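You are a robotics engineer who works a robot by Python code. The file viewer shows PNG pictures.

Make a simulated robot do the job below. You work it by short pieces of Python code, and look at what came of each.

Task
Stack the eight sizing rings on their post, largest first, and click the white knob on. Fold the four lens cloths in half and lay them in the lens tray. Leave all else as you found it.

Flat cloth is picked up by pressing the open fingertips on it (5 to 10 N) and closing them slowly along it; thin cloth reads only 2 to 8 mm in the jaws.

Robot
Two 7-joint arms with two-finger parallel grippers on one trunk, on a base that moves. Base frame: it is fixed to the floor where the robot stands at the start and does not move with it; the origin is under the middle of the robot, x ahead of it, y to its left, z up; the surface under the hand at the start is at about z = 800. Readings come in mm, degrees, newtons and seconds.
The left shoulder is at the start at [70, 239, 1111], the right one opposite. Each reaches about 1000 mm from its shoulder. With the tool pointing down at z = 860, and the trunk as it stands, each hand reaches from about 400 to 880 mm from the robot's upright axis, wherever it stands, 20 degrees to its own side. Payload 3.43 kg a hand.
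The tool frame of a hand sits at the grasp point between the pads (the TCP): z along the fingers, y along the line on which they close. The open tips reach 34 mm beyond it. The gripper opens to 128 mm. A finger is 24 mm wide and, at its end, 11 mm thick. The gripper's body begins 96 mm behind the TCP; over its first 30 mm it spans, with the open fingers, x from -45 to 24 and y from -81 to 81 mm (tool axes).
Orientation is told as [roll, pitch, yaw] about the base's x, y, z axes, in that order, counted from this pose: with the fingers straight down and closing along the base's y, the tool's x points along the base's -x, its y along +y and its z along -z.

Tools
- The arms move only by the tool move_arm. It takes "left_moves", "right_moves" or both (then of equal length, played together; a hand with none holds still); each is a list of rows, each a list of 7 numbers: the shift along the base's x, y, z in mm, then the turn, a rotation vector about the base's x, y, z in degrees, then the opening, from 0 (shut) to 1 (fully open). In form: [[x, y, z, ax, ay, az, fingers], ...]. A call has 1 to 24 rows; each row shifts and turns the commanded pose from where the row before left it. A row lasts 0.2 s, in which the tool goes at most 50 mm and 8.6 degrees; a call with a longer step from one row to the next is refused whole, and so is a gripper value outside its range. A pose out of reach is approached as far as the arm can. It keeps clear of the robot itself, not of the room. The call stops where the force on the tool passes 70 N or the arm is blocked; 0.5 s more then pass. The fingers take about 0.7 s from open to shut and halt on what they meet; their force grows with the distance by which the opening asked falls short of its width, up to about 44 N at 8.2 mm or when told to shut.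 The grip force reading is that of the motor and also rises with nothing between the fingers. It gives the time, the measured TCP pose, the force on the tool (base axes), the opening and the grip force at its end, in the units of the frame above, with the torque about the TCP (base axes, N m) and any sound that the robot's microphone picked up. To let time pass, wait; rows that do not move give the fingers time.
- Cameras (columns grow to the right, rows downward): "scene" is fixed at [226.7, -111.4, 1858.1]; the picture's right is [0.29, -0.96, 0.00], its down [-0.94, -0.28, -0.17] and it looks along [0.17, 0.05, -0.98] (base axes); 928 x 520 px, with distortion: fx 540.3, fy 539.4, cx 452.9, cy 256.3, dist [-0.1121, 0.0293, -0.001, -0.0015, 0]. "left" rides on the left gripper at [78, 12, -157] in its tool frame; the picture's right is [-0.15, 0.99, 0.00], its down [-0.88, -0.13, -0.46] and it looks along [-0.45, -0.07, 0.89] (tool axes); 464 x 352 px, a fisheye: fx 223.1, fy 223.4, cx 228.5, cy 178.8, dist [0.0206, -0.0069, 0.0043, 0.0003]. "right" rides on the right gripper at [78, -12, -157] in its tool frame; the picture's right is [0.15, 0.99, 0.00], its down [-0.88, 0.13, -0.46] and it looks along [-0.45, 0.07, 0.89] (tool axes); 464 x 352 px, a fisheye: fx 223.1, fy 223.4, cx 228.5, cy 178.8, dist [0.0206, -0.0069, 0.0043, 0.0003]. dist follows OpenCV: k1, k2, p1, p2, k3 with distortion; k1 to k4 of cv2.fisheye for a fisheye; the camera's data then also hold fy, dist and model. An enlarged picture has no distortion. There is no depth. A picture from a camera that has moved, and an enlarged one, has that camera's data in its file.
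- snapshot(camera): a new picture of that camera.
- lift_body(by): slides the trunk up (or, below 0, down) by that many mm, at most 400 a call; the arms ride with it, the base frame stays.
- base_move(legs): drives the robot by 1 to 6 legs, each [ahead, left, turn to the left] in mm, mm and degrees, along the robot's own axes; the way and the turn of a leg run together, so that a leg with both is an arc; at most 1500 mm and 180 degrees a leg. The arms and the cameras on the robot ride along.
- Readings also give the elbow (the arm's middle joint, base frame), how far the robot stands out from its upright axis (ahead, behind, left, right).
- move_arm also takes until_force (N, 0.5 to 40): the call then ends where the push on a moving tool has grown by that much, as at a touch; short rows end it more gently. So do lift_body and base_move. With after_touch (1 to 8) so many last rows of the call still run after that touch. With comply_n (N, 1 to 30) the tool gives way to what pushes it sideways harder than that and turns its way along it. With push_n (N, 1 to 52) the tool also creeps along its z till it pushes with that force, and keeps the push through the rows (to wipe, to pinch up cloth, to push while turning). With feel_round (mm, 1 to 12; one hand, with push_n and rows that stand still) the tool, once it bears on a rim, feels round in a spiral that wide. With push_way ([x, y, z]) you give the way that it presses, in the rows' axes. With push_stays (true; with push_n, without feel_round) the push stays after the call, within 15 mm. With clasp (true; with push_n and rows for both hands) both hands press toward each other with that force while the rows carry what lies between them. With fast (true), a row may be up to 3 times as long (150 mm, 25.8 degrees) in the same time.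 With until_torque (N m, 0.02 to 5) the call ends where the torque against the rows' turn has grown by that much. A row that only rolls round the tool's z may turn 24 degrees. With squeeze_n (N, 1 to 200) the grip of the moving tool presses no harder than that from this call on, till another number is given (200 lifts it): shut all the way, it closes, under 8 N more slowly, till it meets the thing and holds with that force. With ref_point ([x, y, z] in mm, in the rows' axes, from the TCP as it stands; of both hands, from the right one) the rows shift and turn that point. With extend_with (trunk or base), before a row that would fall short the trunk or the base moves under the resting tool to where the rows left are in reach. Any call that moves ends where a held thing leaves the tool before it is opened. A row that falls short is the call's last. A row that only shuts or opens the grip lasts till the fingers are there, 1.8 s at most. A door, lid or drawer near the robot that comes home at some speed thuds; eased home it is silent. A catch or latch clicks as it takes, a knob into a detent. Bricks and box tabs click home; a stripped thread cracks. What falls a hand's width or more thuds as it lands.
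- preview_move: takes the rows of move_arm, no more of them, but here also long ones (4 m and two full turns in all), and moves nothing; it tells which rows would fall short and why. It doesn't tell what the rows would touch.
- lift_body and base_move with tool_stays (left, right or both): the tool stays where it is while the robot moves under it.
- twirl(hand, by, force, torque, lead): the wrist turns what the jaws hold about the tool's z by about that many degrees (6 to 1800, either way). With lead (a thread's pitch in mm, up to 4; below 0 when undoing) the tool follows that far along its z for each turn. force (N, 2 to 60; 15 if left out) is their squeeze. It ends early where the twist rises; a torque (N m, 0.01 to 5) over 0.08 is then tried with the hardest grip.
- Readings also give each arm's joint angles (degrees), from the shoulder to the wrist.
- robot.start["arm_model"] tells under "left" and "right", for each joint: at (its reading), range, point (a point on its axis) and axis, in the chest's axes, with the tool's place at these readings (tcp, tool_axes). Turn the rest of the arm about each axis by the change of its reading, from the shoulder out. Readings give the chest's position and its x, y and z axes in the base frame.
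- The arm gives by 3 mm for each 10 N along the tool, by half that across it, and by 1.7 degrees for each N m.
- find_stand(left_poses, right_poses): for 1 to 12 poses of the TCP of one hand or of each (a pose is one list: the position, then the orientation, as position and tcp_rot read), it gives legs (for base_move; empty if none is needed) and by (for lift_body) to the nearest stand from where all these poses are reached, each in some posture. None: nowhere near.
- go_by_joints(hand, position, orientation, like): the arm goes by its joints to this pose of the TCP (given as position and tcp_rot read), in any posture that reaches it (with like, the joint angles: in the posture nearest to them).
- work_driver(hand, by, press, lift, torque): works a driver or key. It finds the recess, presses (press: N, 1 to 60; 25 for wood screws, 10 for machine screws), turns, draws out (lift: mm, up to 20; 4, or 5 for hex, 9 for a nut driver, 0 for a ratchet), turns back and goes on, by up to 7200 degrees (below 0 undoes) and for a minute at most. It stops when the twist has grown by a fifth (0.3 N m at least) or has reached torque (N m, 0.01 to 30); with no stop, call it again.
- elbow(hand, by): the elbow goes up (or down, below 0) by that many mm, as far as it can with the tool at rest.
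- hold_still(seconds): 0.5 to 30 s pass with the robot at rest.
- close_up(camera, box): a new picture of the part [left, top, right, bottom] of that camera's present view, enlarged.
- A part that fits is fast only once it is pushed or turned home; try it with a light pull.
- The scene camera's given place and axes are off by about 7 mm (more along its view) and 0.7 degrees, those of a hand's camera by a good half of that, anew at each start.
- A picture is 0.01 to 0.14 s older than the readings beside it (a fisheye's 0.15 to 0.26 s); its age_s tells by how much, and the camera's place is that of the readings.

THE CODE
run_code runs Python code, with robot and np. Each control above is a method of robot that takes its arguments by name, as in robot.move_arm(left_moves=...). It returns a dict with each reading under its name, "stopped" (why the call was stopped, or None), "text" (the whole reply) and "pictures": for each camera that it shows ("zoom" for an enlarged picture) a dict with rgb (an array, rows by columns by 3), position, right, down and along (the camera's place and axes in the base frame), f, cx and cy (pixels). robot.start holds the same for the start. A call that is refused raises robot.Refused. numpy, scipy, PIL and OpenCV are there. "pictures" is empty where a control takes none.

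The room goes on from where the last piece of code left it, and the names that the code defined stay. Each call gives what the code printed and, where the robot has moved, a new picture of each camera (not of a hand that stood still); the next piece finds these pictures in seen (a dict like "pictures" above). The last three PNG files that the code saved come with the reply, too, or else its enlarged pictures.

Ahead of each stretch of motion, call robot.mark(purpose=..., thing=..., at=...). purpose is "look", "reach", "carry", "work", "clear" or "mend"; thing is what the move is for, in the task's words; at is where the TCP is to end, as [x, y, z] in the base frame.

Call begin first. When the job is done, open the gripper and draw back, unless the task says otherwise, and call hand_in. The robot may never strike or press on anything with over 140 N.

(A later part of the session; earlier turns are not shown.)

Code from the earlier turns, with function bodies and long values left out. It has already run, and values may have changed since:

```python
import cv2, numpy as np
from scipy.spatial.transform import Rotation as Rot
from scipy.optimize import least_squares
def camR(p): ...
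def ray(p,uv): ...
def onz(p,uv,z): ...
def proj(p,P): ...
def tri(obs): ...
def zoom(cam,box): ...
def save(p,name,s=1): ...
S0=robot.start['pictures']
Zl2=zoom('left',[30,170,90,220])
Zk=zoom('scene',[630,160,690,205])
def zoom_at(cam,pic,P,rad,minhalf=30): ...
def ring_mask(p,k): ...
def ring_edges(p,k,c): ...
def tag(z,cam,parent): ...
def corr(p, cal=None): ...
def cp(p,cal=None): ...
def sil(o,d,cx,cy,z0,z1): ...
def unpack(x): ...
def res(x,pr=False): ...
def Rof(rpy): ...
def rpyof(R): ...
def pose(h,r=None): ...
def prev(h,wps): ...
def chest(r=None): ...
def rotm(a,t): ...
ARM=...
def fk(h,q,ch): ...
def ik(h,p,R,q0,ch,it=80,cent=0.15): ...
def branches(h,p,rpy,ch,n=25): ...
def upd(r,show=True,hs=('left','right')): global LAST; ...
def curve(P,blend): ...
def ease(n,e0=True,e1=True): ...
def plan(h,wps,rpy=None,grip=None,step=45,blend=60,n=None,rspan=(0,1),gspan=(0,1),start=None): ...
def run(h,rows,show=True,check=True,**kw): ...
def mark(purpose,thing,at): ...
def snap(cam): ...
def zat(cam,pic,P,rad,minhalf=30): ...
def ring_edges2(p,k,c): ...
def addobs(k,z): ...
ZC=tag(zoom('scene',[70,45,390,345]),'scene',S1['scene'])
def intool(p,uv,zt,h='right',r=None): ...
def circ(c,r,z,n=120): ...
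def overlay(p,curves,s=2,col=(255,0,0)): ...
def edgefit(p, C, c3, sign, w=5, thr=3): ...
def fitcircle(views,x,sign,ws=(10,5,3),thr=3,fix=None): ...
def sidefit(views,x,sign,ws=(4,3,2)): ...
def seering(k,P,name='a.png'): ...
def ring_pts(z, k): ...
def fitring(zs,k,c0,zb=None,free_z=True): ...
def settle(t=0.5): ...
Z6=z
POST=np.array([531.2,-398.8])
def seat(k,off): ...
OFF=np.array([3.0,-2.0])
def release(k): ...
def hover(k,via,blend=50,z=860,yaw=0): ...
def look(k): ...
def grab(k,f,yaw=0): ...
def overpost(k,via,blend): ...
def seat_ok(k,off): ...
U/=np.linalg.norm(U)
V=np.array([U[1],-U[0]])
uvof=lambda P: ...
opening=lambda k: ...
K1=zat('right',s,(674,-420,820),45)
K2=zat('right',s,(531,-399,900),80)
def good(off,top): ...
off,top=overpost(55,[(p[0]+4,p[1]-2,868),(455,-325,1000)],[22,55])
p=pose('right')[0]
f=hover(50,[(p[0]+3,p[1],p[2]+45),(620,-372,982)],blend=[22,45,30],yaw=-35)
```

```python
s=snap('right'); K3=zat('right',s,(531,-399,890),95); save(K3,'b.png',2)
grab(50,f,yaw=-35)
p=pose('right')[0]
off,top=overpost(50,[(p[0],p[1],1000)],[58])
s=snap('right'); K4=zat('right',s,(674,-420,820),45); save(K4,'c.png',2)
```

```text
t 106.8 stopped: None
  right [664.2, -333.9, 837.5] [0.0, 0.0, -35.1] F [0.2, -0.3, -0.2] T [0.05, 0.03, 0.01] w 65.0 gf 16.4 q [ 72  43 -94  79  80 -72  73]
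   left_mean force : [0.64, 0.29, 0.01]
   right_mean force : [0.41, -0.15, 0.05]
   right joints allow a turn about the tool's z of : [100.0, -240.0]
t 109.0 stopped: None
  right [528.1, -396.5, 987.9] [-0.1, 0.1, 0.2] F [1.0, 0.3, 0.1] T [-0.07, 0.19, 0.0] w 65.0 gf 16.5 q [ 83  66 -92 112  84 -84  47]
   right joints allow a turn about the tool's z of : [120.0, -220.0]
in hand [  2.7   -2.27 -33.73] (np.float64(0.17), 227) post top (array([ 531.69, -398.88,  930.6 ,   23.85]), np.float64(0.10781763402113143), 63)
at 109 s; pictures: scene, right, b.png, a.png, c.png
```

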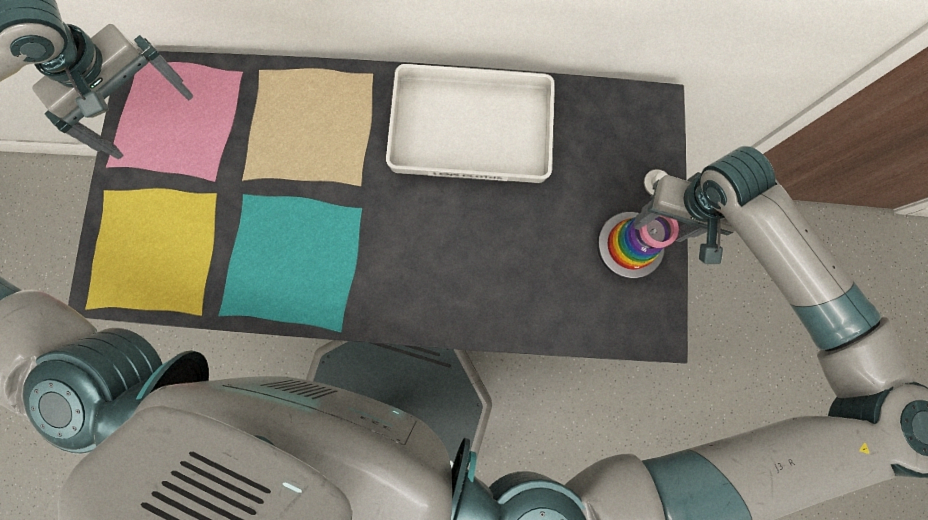

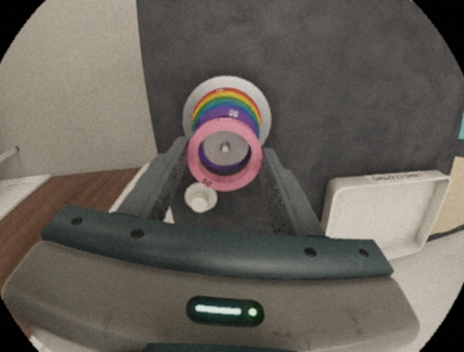

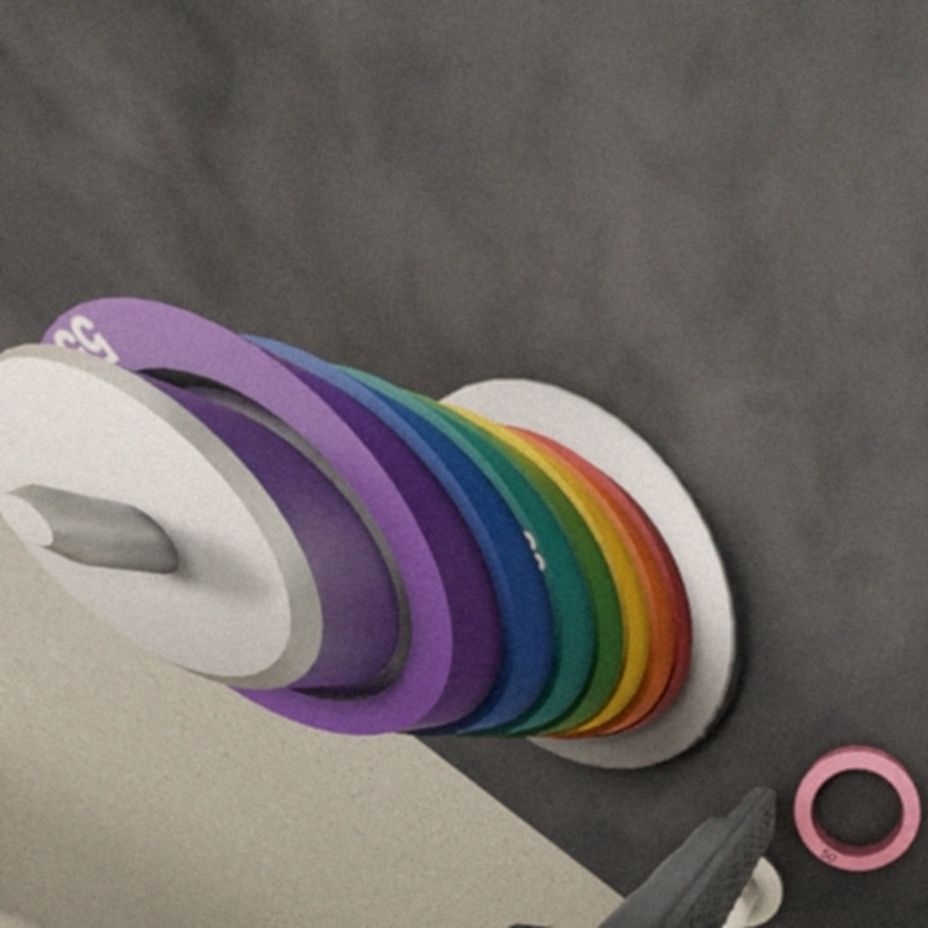

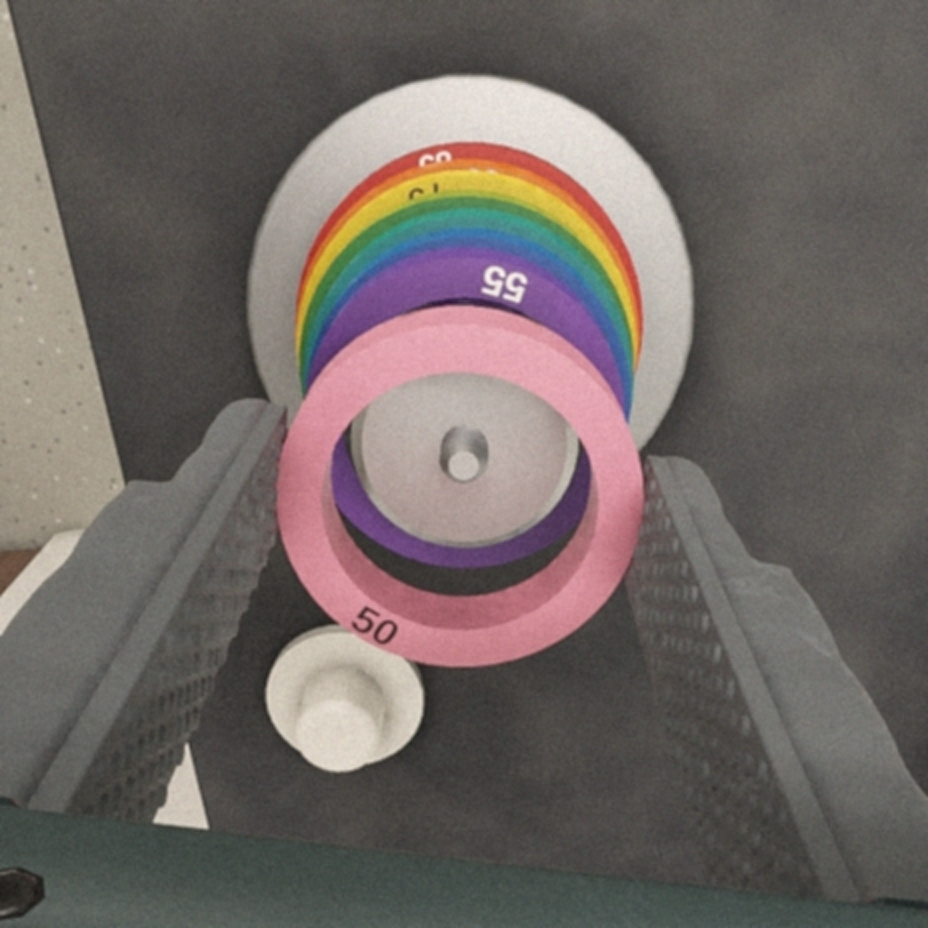

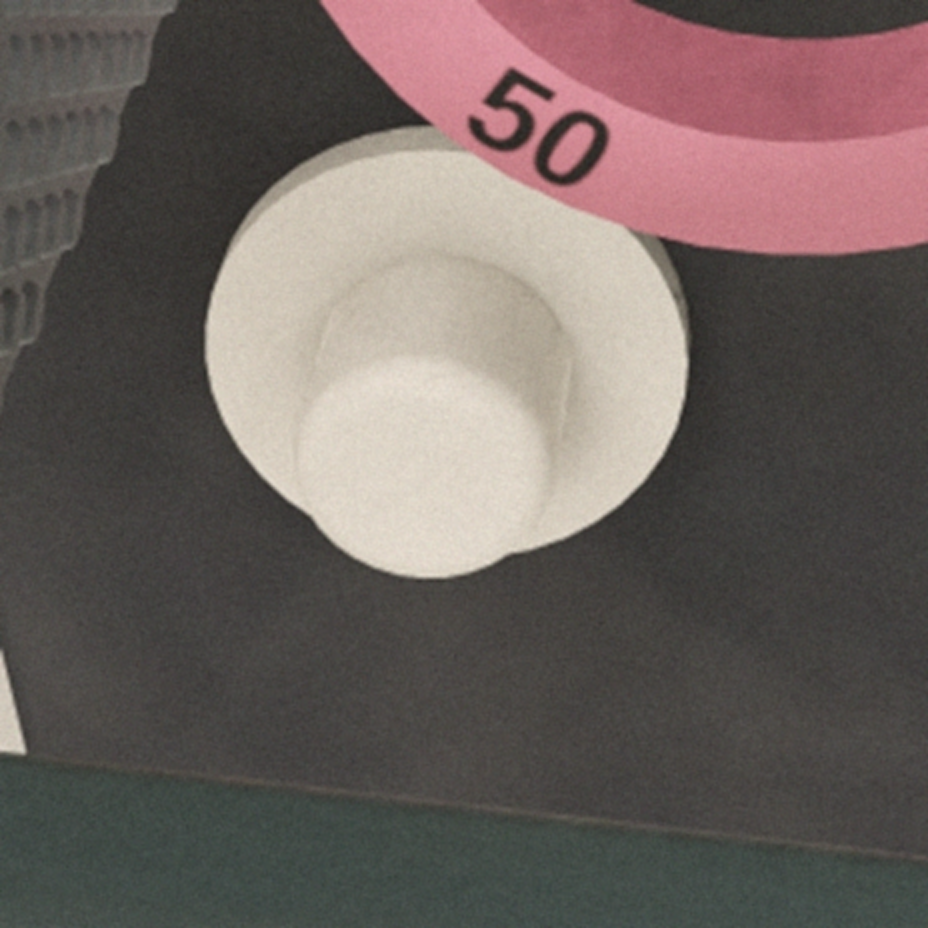

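```python
good(off,top)
seat_ok(50,off)
tag(Zk,'scene',S0['scene']); tag(Zl2,'left',S0['left'])
h2=lambda uv:(np.array(uv,float)+.5)/2-.5
print('stem top',tri([(cp(Zk),(488,222)),(cp(K1),h2((432,530))),(cp(K4),h2((424,470))),(cp(Zl2),h2((299,532)))]))
print('flange top',tri([(cp(Zk),(438,264)),(cp(K1),h2((598,534))),(cp(K4),h2((447,352))),(cp(Zl2),h2((381,487)))]))
FL=fitcircle([Zk,K4,K1],[674,-419,810,28],-1,thr=3,ws=(14,6,3)); print(FL)
print(onz(cp(Zk),[(404,222),(571,222)],835), onz(cp(K4),h2([(297,465),(552,465)]),835))
save(overlay(K1,[circ(FL[0],FL[0][3],FL[0][2]),circ(FL[0],14.5,835),circ(FL[0],14.5,FL[0][2])]),'a.png')
```

```text
t 110.2 stopped: None
  right [528.5, -396.5, 969.4] [0.0, -0.2, 0.1] F [0.3, 0.1, -0.1] T [-0.01, 0.05, 0.02] w 65.0 gf 16.5 q [ 81  66 -92 112  82 -82  47]
   right joints allow a turn about the tool's z of : [120.0, -210.0]
t 112.2 stopped: stopped in row 6 (right hand): the force on the tool changed by as much as was asked; the commanded pose now lies on the row's line, as far along as the tool got
  right [528.3, -397.0, 951.2] [0.1, -0.1, -0.3] F [0.5, -0.1, 0.2] T [0.02, 0.07, 0.02] w 65.0 gf 16.7 q [ 80  66 -94 111  81 -79  47]
   right joints allow a turn about the tool's z of : [120.0, -220.0]
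   stopped in row 6 (right hand) : the force on the tool changed by as much as was asked; the commanded pose now lies on the row's line, as far along as the tool got
target [ 528.5  -396.53  950.38]
stem top (array([ 676.56, -425.3 ,  833.57]), [np.float64(0.5278675150501299), np.float64(0.928397228184013), np.float64(0.6109085435356942), np.float64(1.6876888273452402)])
flange top (array([ 676.14, -425.02,  810.13]), [np.float64(0.6410983485617184), np.float64(0.728130079553538), np.float64(0.39236299753508525), np.float64(0.3015337519156298)])
(array([ 677.47, -425.38,  809.9 ,   28.91]), np.float64(0.14123141647101178), 309)
[[ 671.97 -410.1   835.  ]
 [ 680.7  -438.84  835.  ]] [[ 677.72 -439.48  835.  ]
 [ 673.51 -410.86  835.  ]]
at 112 s; pictures: scene, right, a.png
```

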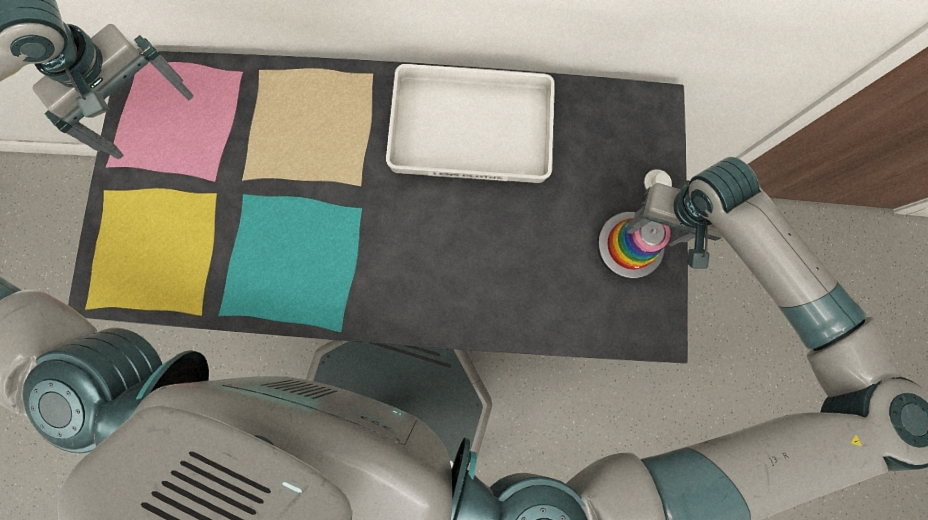

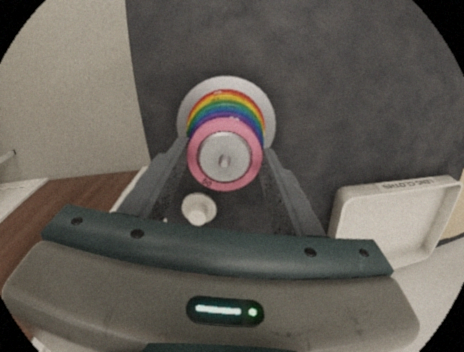

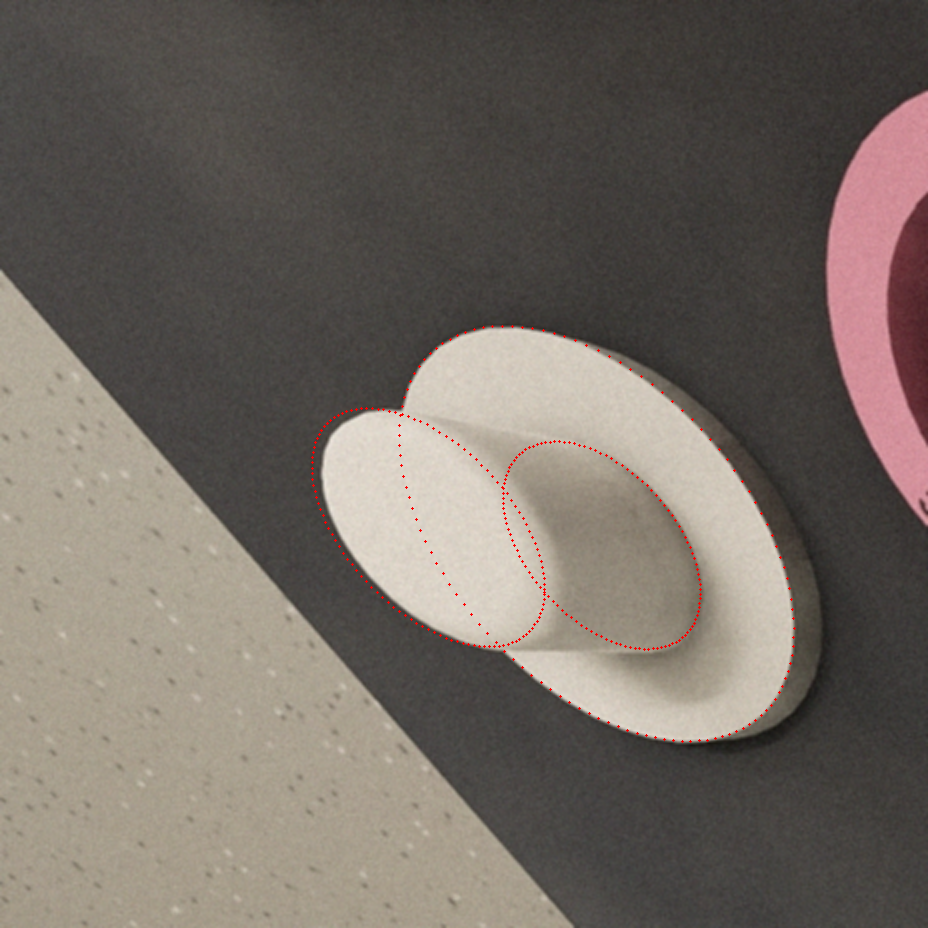

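```python
release(50)
KN=np.array([677.0,-425.3]); p=pose('right')[0]; tg=(*(KN-OFF),868)
mark('reach','white knob',tg)
run('right',plan('right',[(p[0]+3,p[1],p[2]+40),(tg[0],tg[1],985),tg],(0,0,0),grip=50/128,blend=[25,70],gspan=(0.5,0.9)))
settle(); s=snap('right'); K5=zat('right',s,(*KN,820),50)
def fitknob(z,c,zb):
    # outline of the flange (58 x 6 mm) against the darker ground
    q=cp(z); x=np.array([c[0],c[1],zb]); 
    for w in (12,5,3):
        a=np.arctan2(*(q['position'][:2]-x[:2])[::-1]); C=circ(x,28.95,x[2]+6.2,160); near=((C[:,:2]-x[:2])@[np.cos(a),np.sin(a)])>0
        e=edgefit(z,C,[x[0],x[1],x[2]+6.2],-1,w,4); P=lambda y:np.linalg.norm(onz(q,e,y[2]+6.2)[:,:2]-y[:2],axis=1)-28.95
        s=least_squares(P,x,loss='cauchy',f_scale=0.15); x=s.x
    return x,np.median(np.abs(s.fun)).round(2),len(s.fun)
kf=fitknob(K5,KN,803.6); print(kf)
save(overlay(K5,[circ(kf[0],28.95,kf[0][2]+6.2),circ(kf[0],15,kf[0][2]+29)]),'a.png')
s2=snap('scene'); save(zat('scene',s2,(531,-399,880),80),'b.png')
```

```text
t 115.0 stopped: None
  right [674.9, -423.8, 868.2] [0.3, 0.1, 0.1] F [0.1, -0.3, 0.1] T [0.04, 0.0, 0.02] w 52.8 gf 0.0 q [ 74  48 -92  73  84 -73  26]
   right joints allow a turn about the tool's z of : [140.0, -190.0]
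(array([ 677.43, -425.57,  803.75]), np.float64(0.04), 125)
at 115 s; pictures: scene, right, a.png, b.png
```

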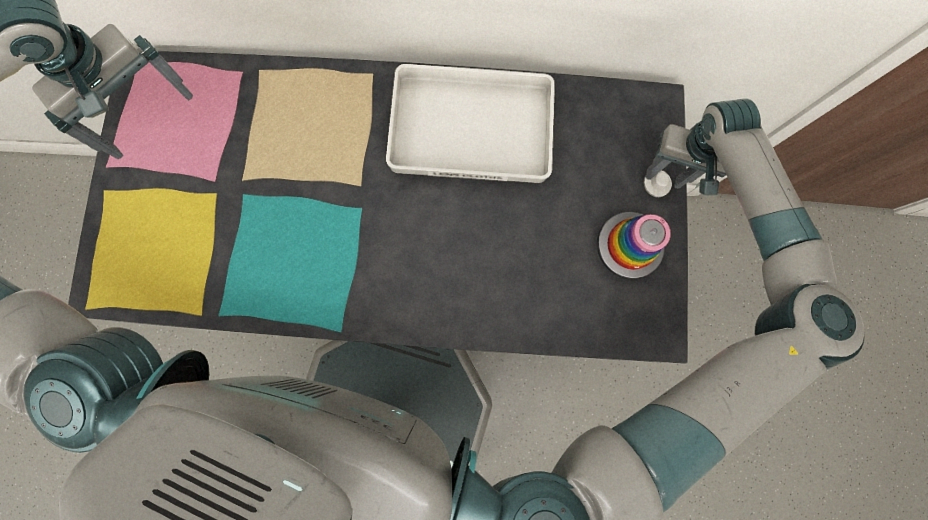

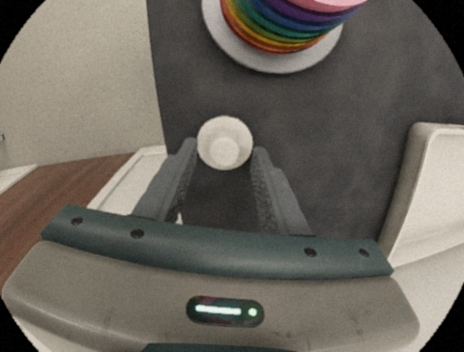

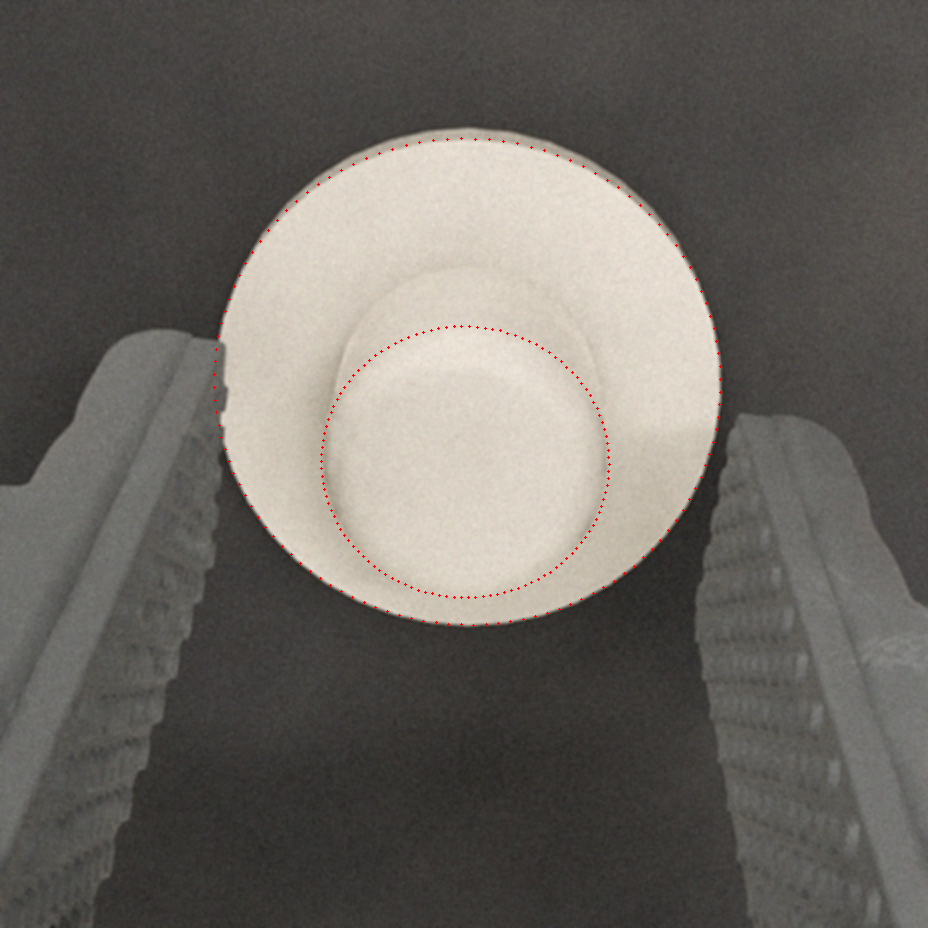

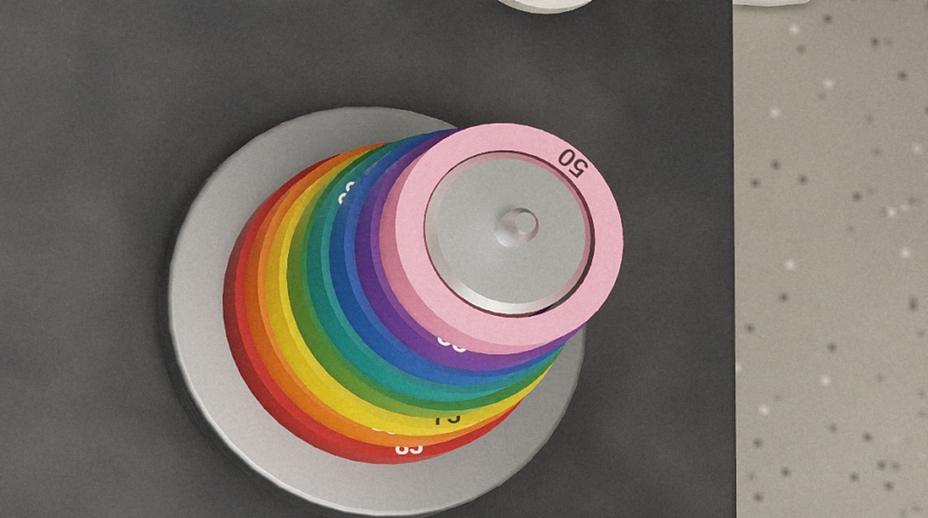

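```python
KN=kf[0][:2]; tg=np.array([*(KN-[3.1,-2.1]),842.0]); mark('reach','white knob',tg)
rows=plan('right',[tg],(0,0,0),step=14)
r=run('right',rows+[[0,0,0,0,0,0,rows[-1][6]],[0,0,0,0,0,0,0.]],squeeze_n=200)
assert 26<r['right_gripper_width']<32
p=pose('right')[0]; tg=(POST[0]-3.1+0.2,POST[1]+2.1,992); mark('carry','white knob',tg)
run('right',plan('right',[(p[0],p[1],1004),(tg[0],tg[1],1004),tg],(0,0,0),blend=[60,12]))
settle(); s=snap('right'); t=pose('right')[0]; K6=zat('right',s,t+[3,-2,-35],52)
kf=fitknob(K6,t[:2]+[3.1,-2.1],t[2]-38.3); koff=kf[0]-t; print(kf,koff)
print(fitcircle([zat('right',s,(*POST,818),80)],[*POST,818.65,67.46],-1,thr=6,ws=(8,4,3),fix={2:818.65,3:67.46}))
save(overlay(K6,[circ(kf[0],28.95,kf[0][2]+6.2),circ(kf[0],15,kf[0][2]+29)]),'a.png')
```

```text
t 116.8 stopped: None
  right [674.7, -423.9, 841.8] [-0.2, 0.1, 0.0] F [0.2, 0.3, 0.3] T [-0.1, 0.0, -0.01] w 28.1 gf 43.9 q [ 72  47 -92  71  83 -71  25]
   left_mean force : [0.27, -0.34, 0.15]
   right_mean force : [0.47, 0.2, 0.27]
   right joints allow a turn about the tool's z of : [150.0, -190.0]
t 118.9 stopped: None
  right [528.5, -396.9, 992.1] [-0.1, 0.1, 0.0] F [1.1, 0.1, 0.1] T [-0.03, 0.18, 0.03] w 28.1 gf 44.0 q [ 83  66 -91 113  84 -84  47]
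   right joints allow a turn about the tool's z of : [120.0, -210.0]
(array([ 529.44, -399.32,  956.58]), np.float64(0.11), 102) [  1.24  -2.22 -35.42]
(array([ 531.66, -399.05,  818.65,   67.46]), np.float64(0.16202427634675587), 90)
at 119 s; pictures: scene, right, a.png
```

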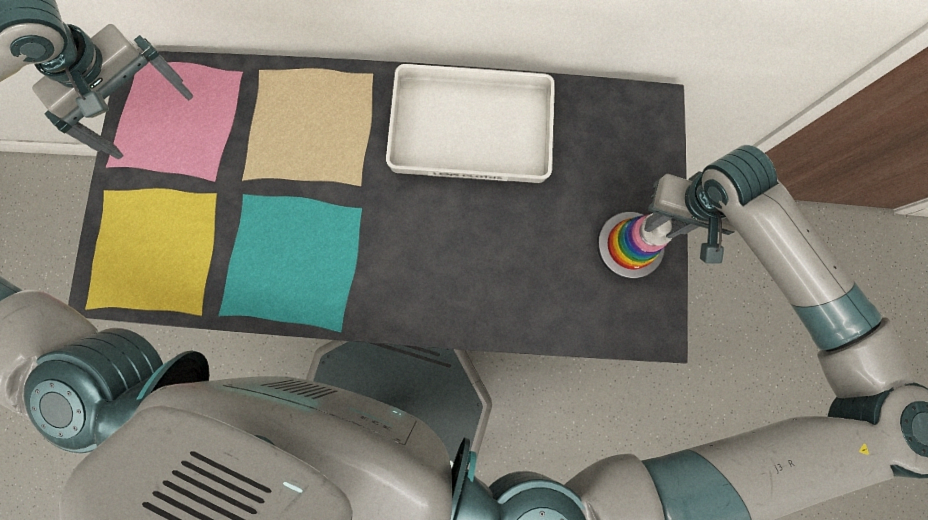

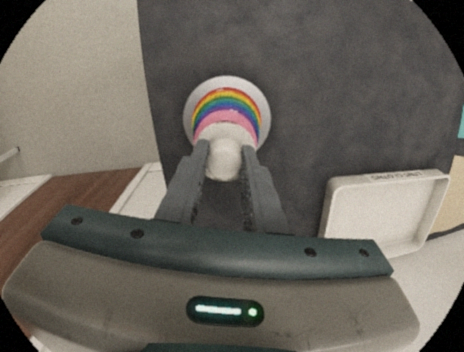

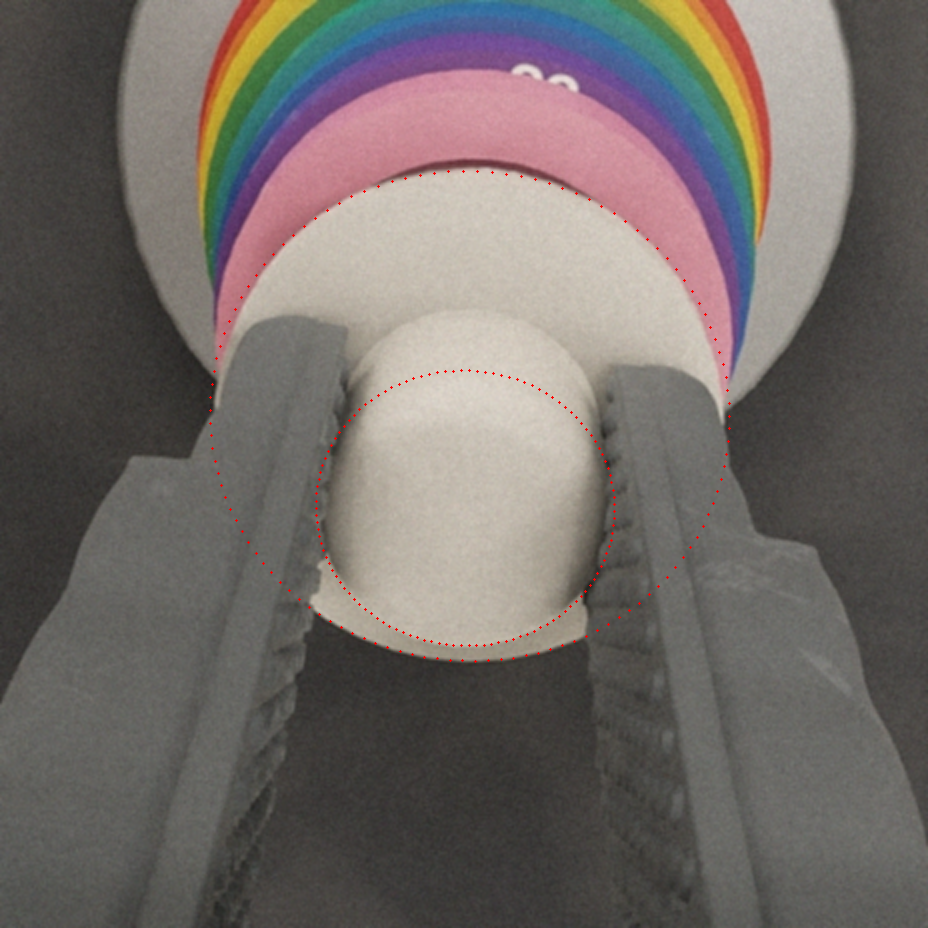

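```python
q=cp(K6); zb=t[2]-38.05
C=circ(t[:2]+[2.7,-2.1],28.95,zb+6.2,240); C2=circ(t[:2]+[2.7,-2.1],28.95,zb,240)
e1=edgefit(K6,C,[t[0]+2.7,t[1]-2.1,zb+6.2],-1,4,5); P1=onz(q,e1,zb+6.2); P1=P1[(P1[:,0]>t[0]+2.7+24)&(np.abs(P1[:,1]-t[1]+2)<13)]
e2=edgefit(K6,C2,[t[0]+2.7,t[1]-2.1,zb],-1,4,4); P2=onz(q,e2,zb); P2=P2[P2[:,0]<t[0]+2.7-20]
for P in (P1,P2,np.vstack([P1,P2])):
    s_=least_squares(lambda y:np.linalg.norm(P[:,:2]-y,axis=1)-28.95,t[:2],loss='soft_l1',f_scale=.1); print(len(P),s_.x-t[:2],np.abs(s_.fun).mean())
print(t)
for nm,Z,uv in (('K2',K2,(243,624)),('K3',K3,(24,522))): print(nm,tri([(cp(Z),h2(uv)),(cp(Z6),(235,230.2))]))
```

```text
35 [ 2.68 -2.18] 0.026822104154944525
61 [ 3.02 -2.16] 0.06560556557370717
96 [ 2.9  -2.17] 0.15212657500037466
[ 528.2 -397.1  992. ]
K2 (array([ 531.12, -398.51,  943.73]), [np.float64(0.3413672184597293), np.float64(0.34136721845987367)])
K3 (array([ 530.53, -398.93,  945.18]), [np.float64(0.3278363376410732), np.float64(0.327836337641092)])
at 119 s; pictures: none, as the robot has not moved
```

```python
tg=np.array([528.6,-396.7,971.4]); mark('work','white knob, click it on',tg)
p,R=pose('right'); rv=np.degrees(Rot.from_matrix(Rof((0,0,0))@R.T).as_rotvec()); d=tg-p
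rows=[[float(d[0]),float(d[1]),-5.,*map(float,rv),0.],[0,0,-3,0,0,0,0.]]+[[0,0,-2,0,0,0,0.]]*8
r=run('right',rows,until_force=10); print(r['text'][-500:])
```

```text
t 122.2 stopped: stopped in row 10 (right hand): the force on the tool changed by as much as was asked; the commanded pose now lies on the row's line, as far along as the tool got
  right [528.4, -396.6, 973.0] [-0.1, -0.2, 0.0] F [-0.5, -0.5, 2.8] T [0.02, 0.1, 0.01] w 28.1 gf 43.8 q [ 81  66 -91 112  83 -82  47]
   right joints allow a turn about the tool's z of : [120.0, -210.0]
   stopped in row 10 (right hand) : the force on the tool changed by as much as was asked; the commanded pose now lies on the row's line, as far along as the tool got
ght_elbow: [272.0, -617.0, 1258.0]
right joints allow a turn about the tool's z of: [120.0, -210.0]
trunk travel left (down, up): [-771.0, 169.0]
robot x, y, heading: [-3.2, 1.1, 0.1]
stands out: [580.0, 300.0, 730.0, 690.0]
chest position: [3.4, 0.4, 1290.3]
chest axes: [[1.0, 0.0, -0.0026], [0.0, 1.0, -0.0003], [0.0026, 0.0003, 1.0]]
stopped in row 10 (right hand): the force on the tool changed by as much as was asked; the commanded pose now lies on the row's line, as far along as the tool got
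at 122 s; pictures: scene, right
```

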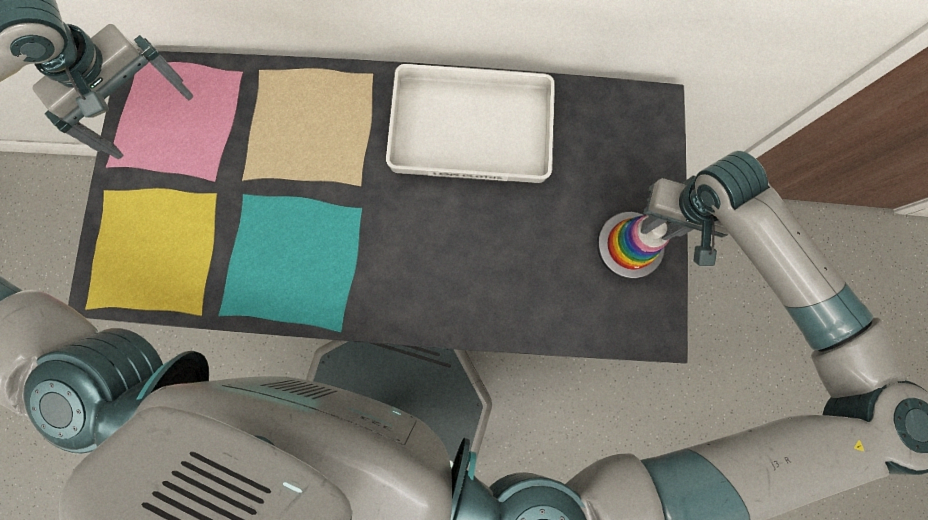

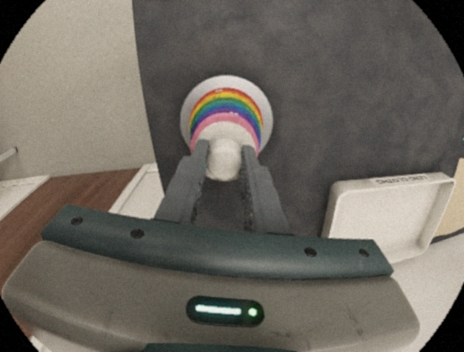

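```python
r=run('right',[[0,0,-1.5,0,0,0,0.]]*9,until_force=30); print([l for l in r['text'].split('\n') if 'ound' in l or 'lick' in l or 'heard' in l])
```

```text
t 124.2 stopped: None
  right [527.9, -396.5, 971.8] [-0.2, -0.3, 0.0] F [-3.0, -4.2, 29.3] T [-0.08, 0.29, 0.02] w 28.1 gf 44.3 q [ 80  66 -91 112  82 -82  46]
   right joints allow a turn about the tool's z of : [120.0, -210.0]
   heard : snap
['heard: snap']
at 124 s; pictures: scene
```

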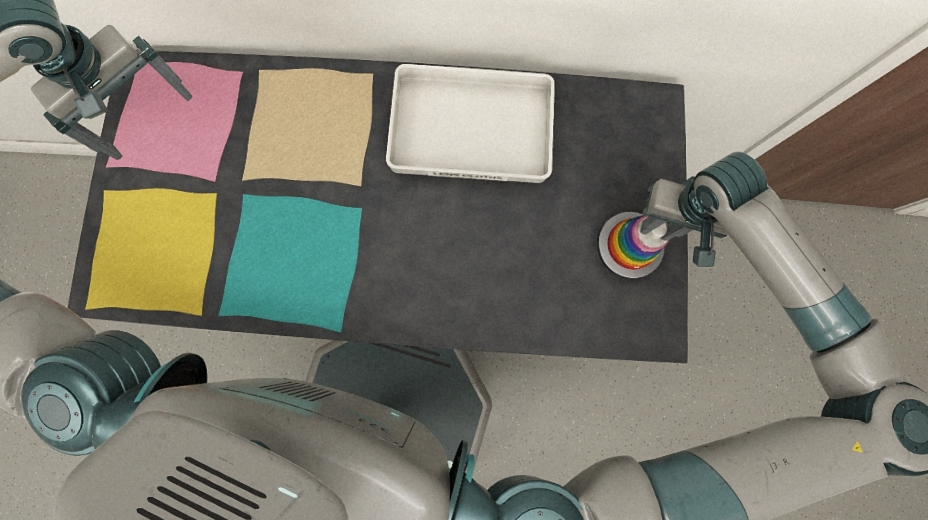

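```python
mark('work','white knob, light pull to check',[528.4,-396.6,973])
r=run('right',[[0,0,4,0,0,0,0.],[0,0,4,0,0,0,0.],[0,0,3,0,0,0,0.],[0,0,2,0,0,0,0.],[0,0,1,0,0,0,0.],[0,0,0,0,0,0,0.],[0,0,0,0,0,0,0.],[0,0,0,0,0,0,0.]])
```

```text
t 125.9 stopped: None
  right [528.0, -396.6, 971.8] [-0.1, -0.2, 0.0] F [-2.1, 0.4, -2.7] T [-0.06, 0.06, -0.01] w 28.1 gf 44.1 q [ 80  66 -91 112  82 -82  47]
   left_mean force : [-0.03, -0.67, -0.07]
   right_mean force : [-2.17, 0.09, -2.24]
   right joints allow a turn about the tool's z of : [120.0, -210.0]
at 126 s; pictures: scene
```

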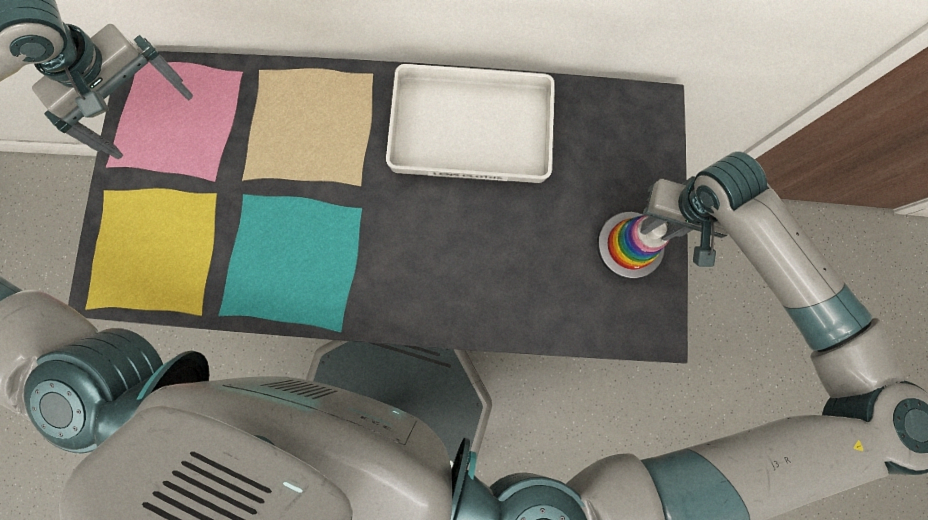

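```python
r=run('right',[[0,0,1.2,0,0,0,0.],[0,0,0,0,0,0,0.],[0,0,0,0,0,0,0.],[0,0,0,0,0,0,0.]])
```

```text
t 126.8 stopped: None
  right [528.0, -396.6, 971.9] [-0.2, -0.2, 0.0] F [-2.0, 0.8, -4.9] T [-0.11, 0.06, -0.02] w 28.1 gf 44.2 q [ 80  66 -91 112  82 -83  47]
   left_mean force : [-0.04, -0.65, -0.06]
   right_mean force : [-2.12, 0.72, -4.8]
   right joints allow a turn about the tool's z of : [120.0, -210.0]
at 127 s; pictures: scene
```

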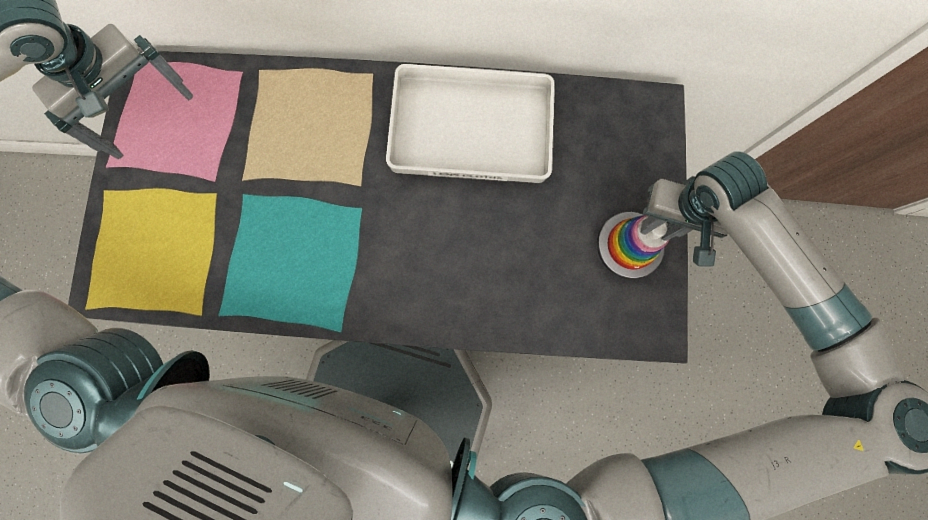

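```python
def W(u,v,z): return np.array([*(u*U+v*V),z])
def topview(p,u0,u1,v0,v1,z,s=2):
    # table seen from above: u to the left, v upward
    uu,vv=np.meshgrid(np.arange(u1,u0,-1/s),np.arange(v1,v0,-1/s))
    P=np.c_[uu.ravel()[:,None]*U+vv.ravel()[:,None]*V,np.full(uu.size,z)]
    m=proj(cp(p),P).reshape(*uu.shape,2).astype(np.float32)
    return cv2.remap(p['rgb'],m[...,0],m[...,1],cv2.INTER_CUBIC)
def grid(im,u0,u1,v0,v1,s,d=50):
    im=im.copy()
    for u in range(int(np.ceil(u0/d))*d,int(u1),d):
        x=int((u1-u)*s); cv2.line(im,(x,0),(x,10),(255,0,0),1); cv2.putText(im,str(u),(x-14,22),0,.4,(255,0,0),1)
        for v in range(int(np.ceil(v0/d))*d,int(v1),d): cv2.circle(im,(x,int((v1-v)*s)),1,(255,0,0),-1)
    for v in range(int(np.ceil(v0/d))*d,int(v1),d):
        y=int((v1-v)*s); cv2.line(im,(0,y),(10,y),(255,0,0),1); cv2.putText(im,str(v),(12,y+4),0,.4,(255,0,0),1)
    return im
im=topview(ZC,0,650,190,820,804.5,1.5); save(grid(im,0,650,190,820,1.5),'a.png')
CH={'teal':(88,8),'tan':(20,5),'yellow':(27,4),'pink':(171,8)}
def clothmask(im,n):
    hsv=cv2.cvtColor(cv2.GaussianBlur(im,(0,0),1.5),cv2.COLOR_RGB2HSV).astype(float); h,w=CH[n]
    m=(np.abs((hsv[...,0]-h+90)%180-90)<=w)&(hsv[...,1]>(130 if n=='yellow' else 45))&(hsv[...,2]>105)
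    if n=='tan': m&=hsv[...,1]<125
    k,l,st,_=cv2.connectedComponentsWithStats(cv2.morphologyEx(m.astype(np.uint8),cv2.MORPH_OPEN,np.ones((3,3),np.uint8)))
    return (l==1+st[1:,4].argmax()).astype(np.uint8) if k>1 else m.astype(np.uint8)
def outline(im,n,u1,v1,s):
    m=clothmask(im,n); c=max(cv2.findContours(m,cv2.RETR_EXTERNAL,cv2.CHAIN_APPROX_NONE)[0],key=len)[:,0]
    P=np.c_[u1-c[:,0]/s,v1-c[:,1]/s]
    cor=np.array([P[(P@d).argmax()] for d in ([1,1],[-1,1],[-1,-1],[1,-1])])  # far left, far right, near right, near left
    return P,cor,m.sum()/s/s
CL={}
for n in CH:
    P,cor,A=outline(im,n,650,820,1.5); CL[n]=(P,cor); print(n,cor.round().tolist(),round(A),np.linalg.norm(cor-np.roll(cor,1,0),axis=1).round())
sl=snap('left'); Zcab=tag(zoom('left',[330,60,464,330]),'left',sl); save(Zcab,'b.png',2)
```

```text
teal [[289.0, 482.0], [39.0, 469.0], [55.0, 218.0], [303.0, 231.0]] 62760 [252. 250. 251. 248.]
tan [[297.0, 763.0], [47.0, 767.0], [48.0, 515.0], [295.0, 513.0]] 62957 [249. 250. 252. 247.]
yellow [[590.0, 469.0], [346.0, 476.0], [341.0, 229.0], [585.0, 222.0]] 60500 [247. 244. 247. 244.]
pink [[552.0, 771.0], [332.0, 756.0], [351.0, 505.0], [599.0, 523.0]] 58944 [252. 220. 251. 249.]
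at 127 s; pictures: a.png, b.png
```

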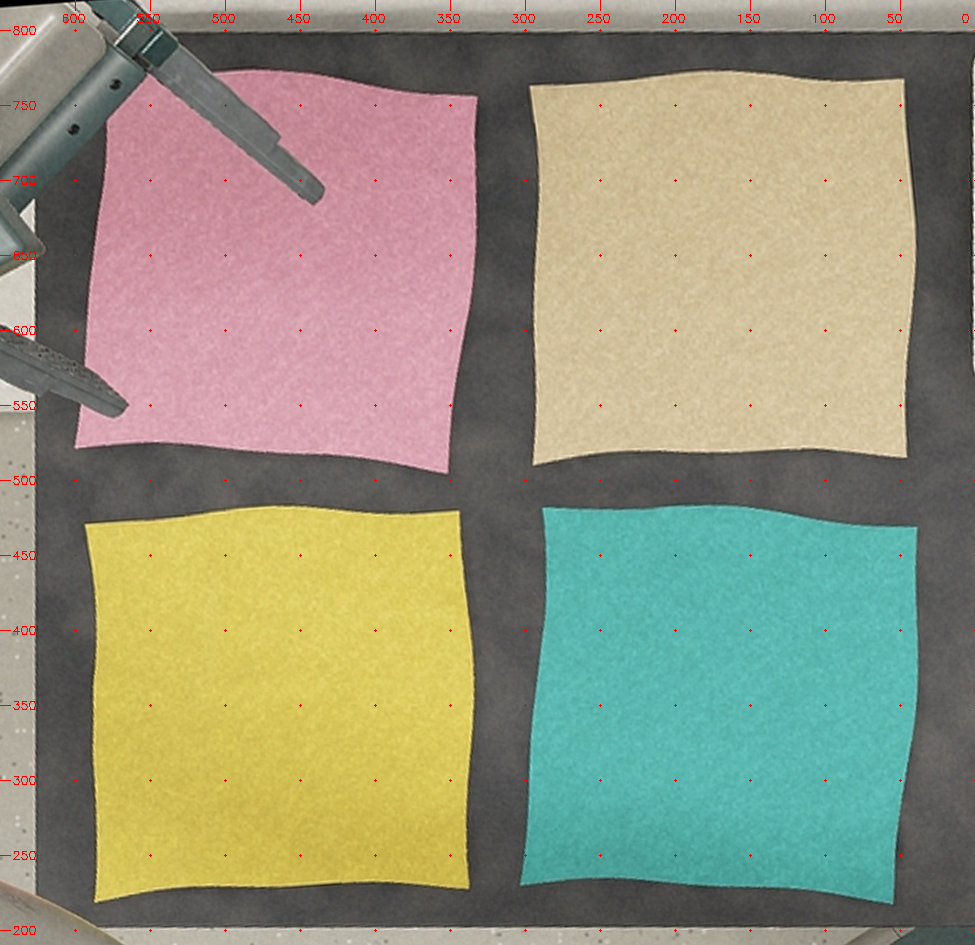

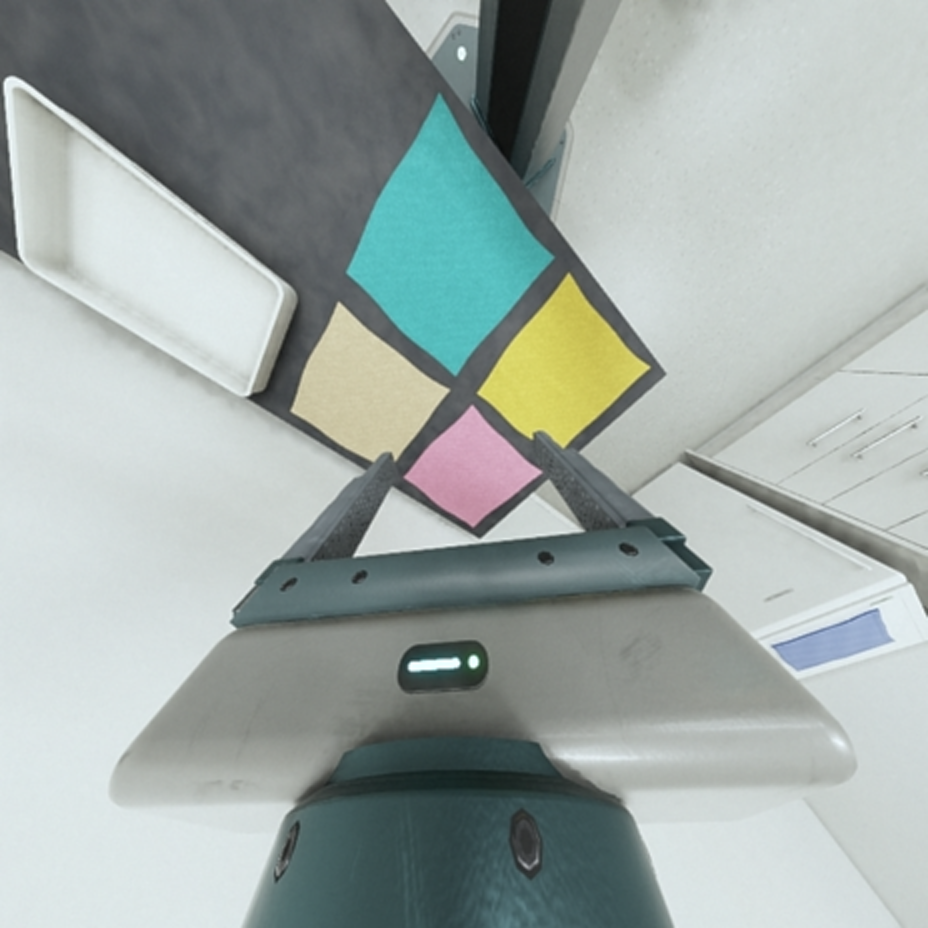

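```python
TH=np.degrees(np.arctan2(V[1],V[0])); U3=np.array([*U,0]); V3=np.array([*V,0])
def Rc(lean=0,rot=0):
    # fingers close across the fold line; lean>0 points the fingertips away from the robot
    return Rot.from_rotvec(-np.radians(lean)*U3).as_matrix()@Rof((0,0,TH+90+rot))
print(Rc(30)[:,2]@V3,Rc(0)[:,0]@U3)
def tcp_from_tip(u,v,z,R): return W(u,v,z)-34*R[:,2]
def chest_at(ur,vr,hd,z): return W(ur,vr,z),Rot.from_euler('z',TH+hd,degrees=True).as_matrix()
SEED={'left':[85,45,-95,110,-85,85,-10],'right':[85,40,-95,110,85,-82,-30]}
def marg(h,u,v,z,lean,c):
    R=Rc(lean); q,e,pts=ik(h,tcp_from_tip(u,v,z,R),R,SEED[h],c,it=30)
    m=np.minimum(q-ARM[h]['rng'][:,0],ARM[h]['rng'][:,1]-q); m[3]=min(ARM[h]['rng'][3,1]-q[3],q[3]-25)
    return (m.min()-e).round(),q
sets={'tan':[(170,643,800,0),(170,643,950,0)],'teal':[(170,352,800,0),(170,370,950,0)],'pink':[(465,643,800,0),(465,643,950,0)],'yellow':[(465,352,800,0),(450,370,950,0)],'tray':[(-170,735,960,20),(-170,735,905,20),(-170,625,820,35)]}
for ur,vr,hd,z in [(0,0,0,1290),(60,0,0,1290),(120,0,0,1290),(180,0,0,1290),(120,0,0,1200),(180,0,0,1200),(250,0,0,1290),(320,0,0,1290),(180,0,15,1290),(180,0,-15,1290),(0,0,-12.7,1290),(0,0,25,1290),(100,0,25,1290)]:
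    c=chest_at(ur,vr,hd,z)
    print((ur,vr,hd,z),{n:[min(marg(h,u+s*95,v,zz,l,c)[0] for u,v,zz,l in S).item() for h,s in (('left',1),('right',-1))] for n,S in sets.items()})
```

```text
0.49999999999999994 -0.9999999999999999
(0, 0, 0, 1290) {'tan': [33.0, 23.0], 'teal': [-11.0, 23.0], 'pink': [33.0, -403.0], 'yellow': [22.0, -168.0], 'tray': [21.0, 30.0]}
(60, 0, 0, 1290) {'tan': [33.0, 31.0], 'teal': [-9.0, 16.0], 'pink': [33.0, -336.0], 'yellow': [15.0, -56.0], 'tray': [16.0, 31.0]}
(120, 0, 0, 1290) {'tan': [34.0, 32.0], 'teal': [3.0, 10.0], 'pink': [33.0, -248.0], 'yellow': [9.0, 5.0], 'tray': [6.0, 34.0]}
(180, 0, 0, 1290) {'tan': [34.0, 32.0], 'teal': [6.0, 5.0], 'pink': [33.0, 3.0], 'yellow': [4.0, 13.0], 'tray': [-125.0, 38.0]}
(120, 0, 0, 1200) {'tan': [29.0, 28.0], 'teal': [-3.0, 9.0], 'pink': [26.0, -107.0], 'yellow': [8.0, 4.0], 'tray': [7.0, 26.0]}
(180, 0, 0, 1200) {'tan': [30.0, 28.0], 'teal': [5.0, 4.0], 'pink': [26.0, 7.0], 'yellow': [3.0, 12.0], 'tray': [-97.0, 31.0]}
(250, 0, 0, 1290) {'tan': [34.0, 32.0], 'teal': [13.0, -4.0], 'pink': [33.0, 16.0], 'yellow': [-6.0, 22.0], 'tray': [-360.0, 45.0]}
(320, 0, 0, 1290) {'tan': [25.0, 32.0], 'teal': [21.0, -12.0], 'pink': [33.0, 26.0], 'yellow': [-11.0, 18.0], 'tray': [-438.0, 39.0]}
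(180, 0, 15, 1290) {'tan': [21.0, 32.0], 'teal': [17.0, -57.0], 'pink': [33.0, 28.0], 'yellow': [14.0, 27.0], 'tray': [-383.0, 31.0]}
(180, 0, -15, 1290) {'tan': [33.0, 24.0], 'teal': [-46.0, 16.0], 'pink': [33.0, -320.0], 'yellow': [-37.0, -15.0], 'tray': [19.0, 40.0]}
(0, 0, -12.7, 1290) {'tan': [33.0, 3.0], 'teal': [-72.0, 15.0], 'pink': [34.0, -578.0], 'yellow': [19.0, -293.0], 'tray': [19.0, 39.0]}
(0, 0, 25, 1290) {'tan': [23.0, 32.0], 'teal': [19.0, 6.0], 'pink': [-39.0, -16.0], 'yellow': [33.0, 15.0], 'tray': [-195.0, 16.0]}
(100, 0, 25, 1290) {'tan': [14.0, 32.0], 'teal': [20.0, -59.0], 'pink': [10.0, 31.0], 'yellow': [27.0, 27.0], 'tray': [-352.0, 22.0]}
at 127 s; pictures: none, as the robot has not moved
```

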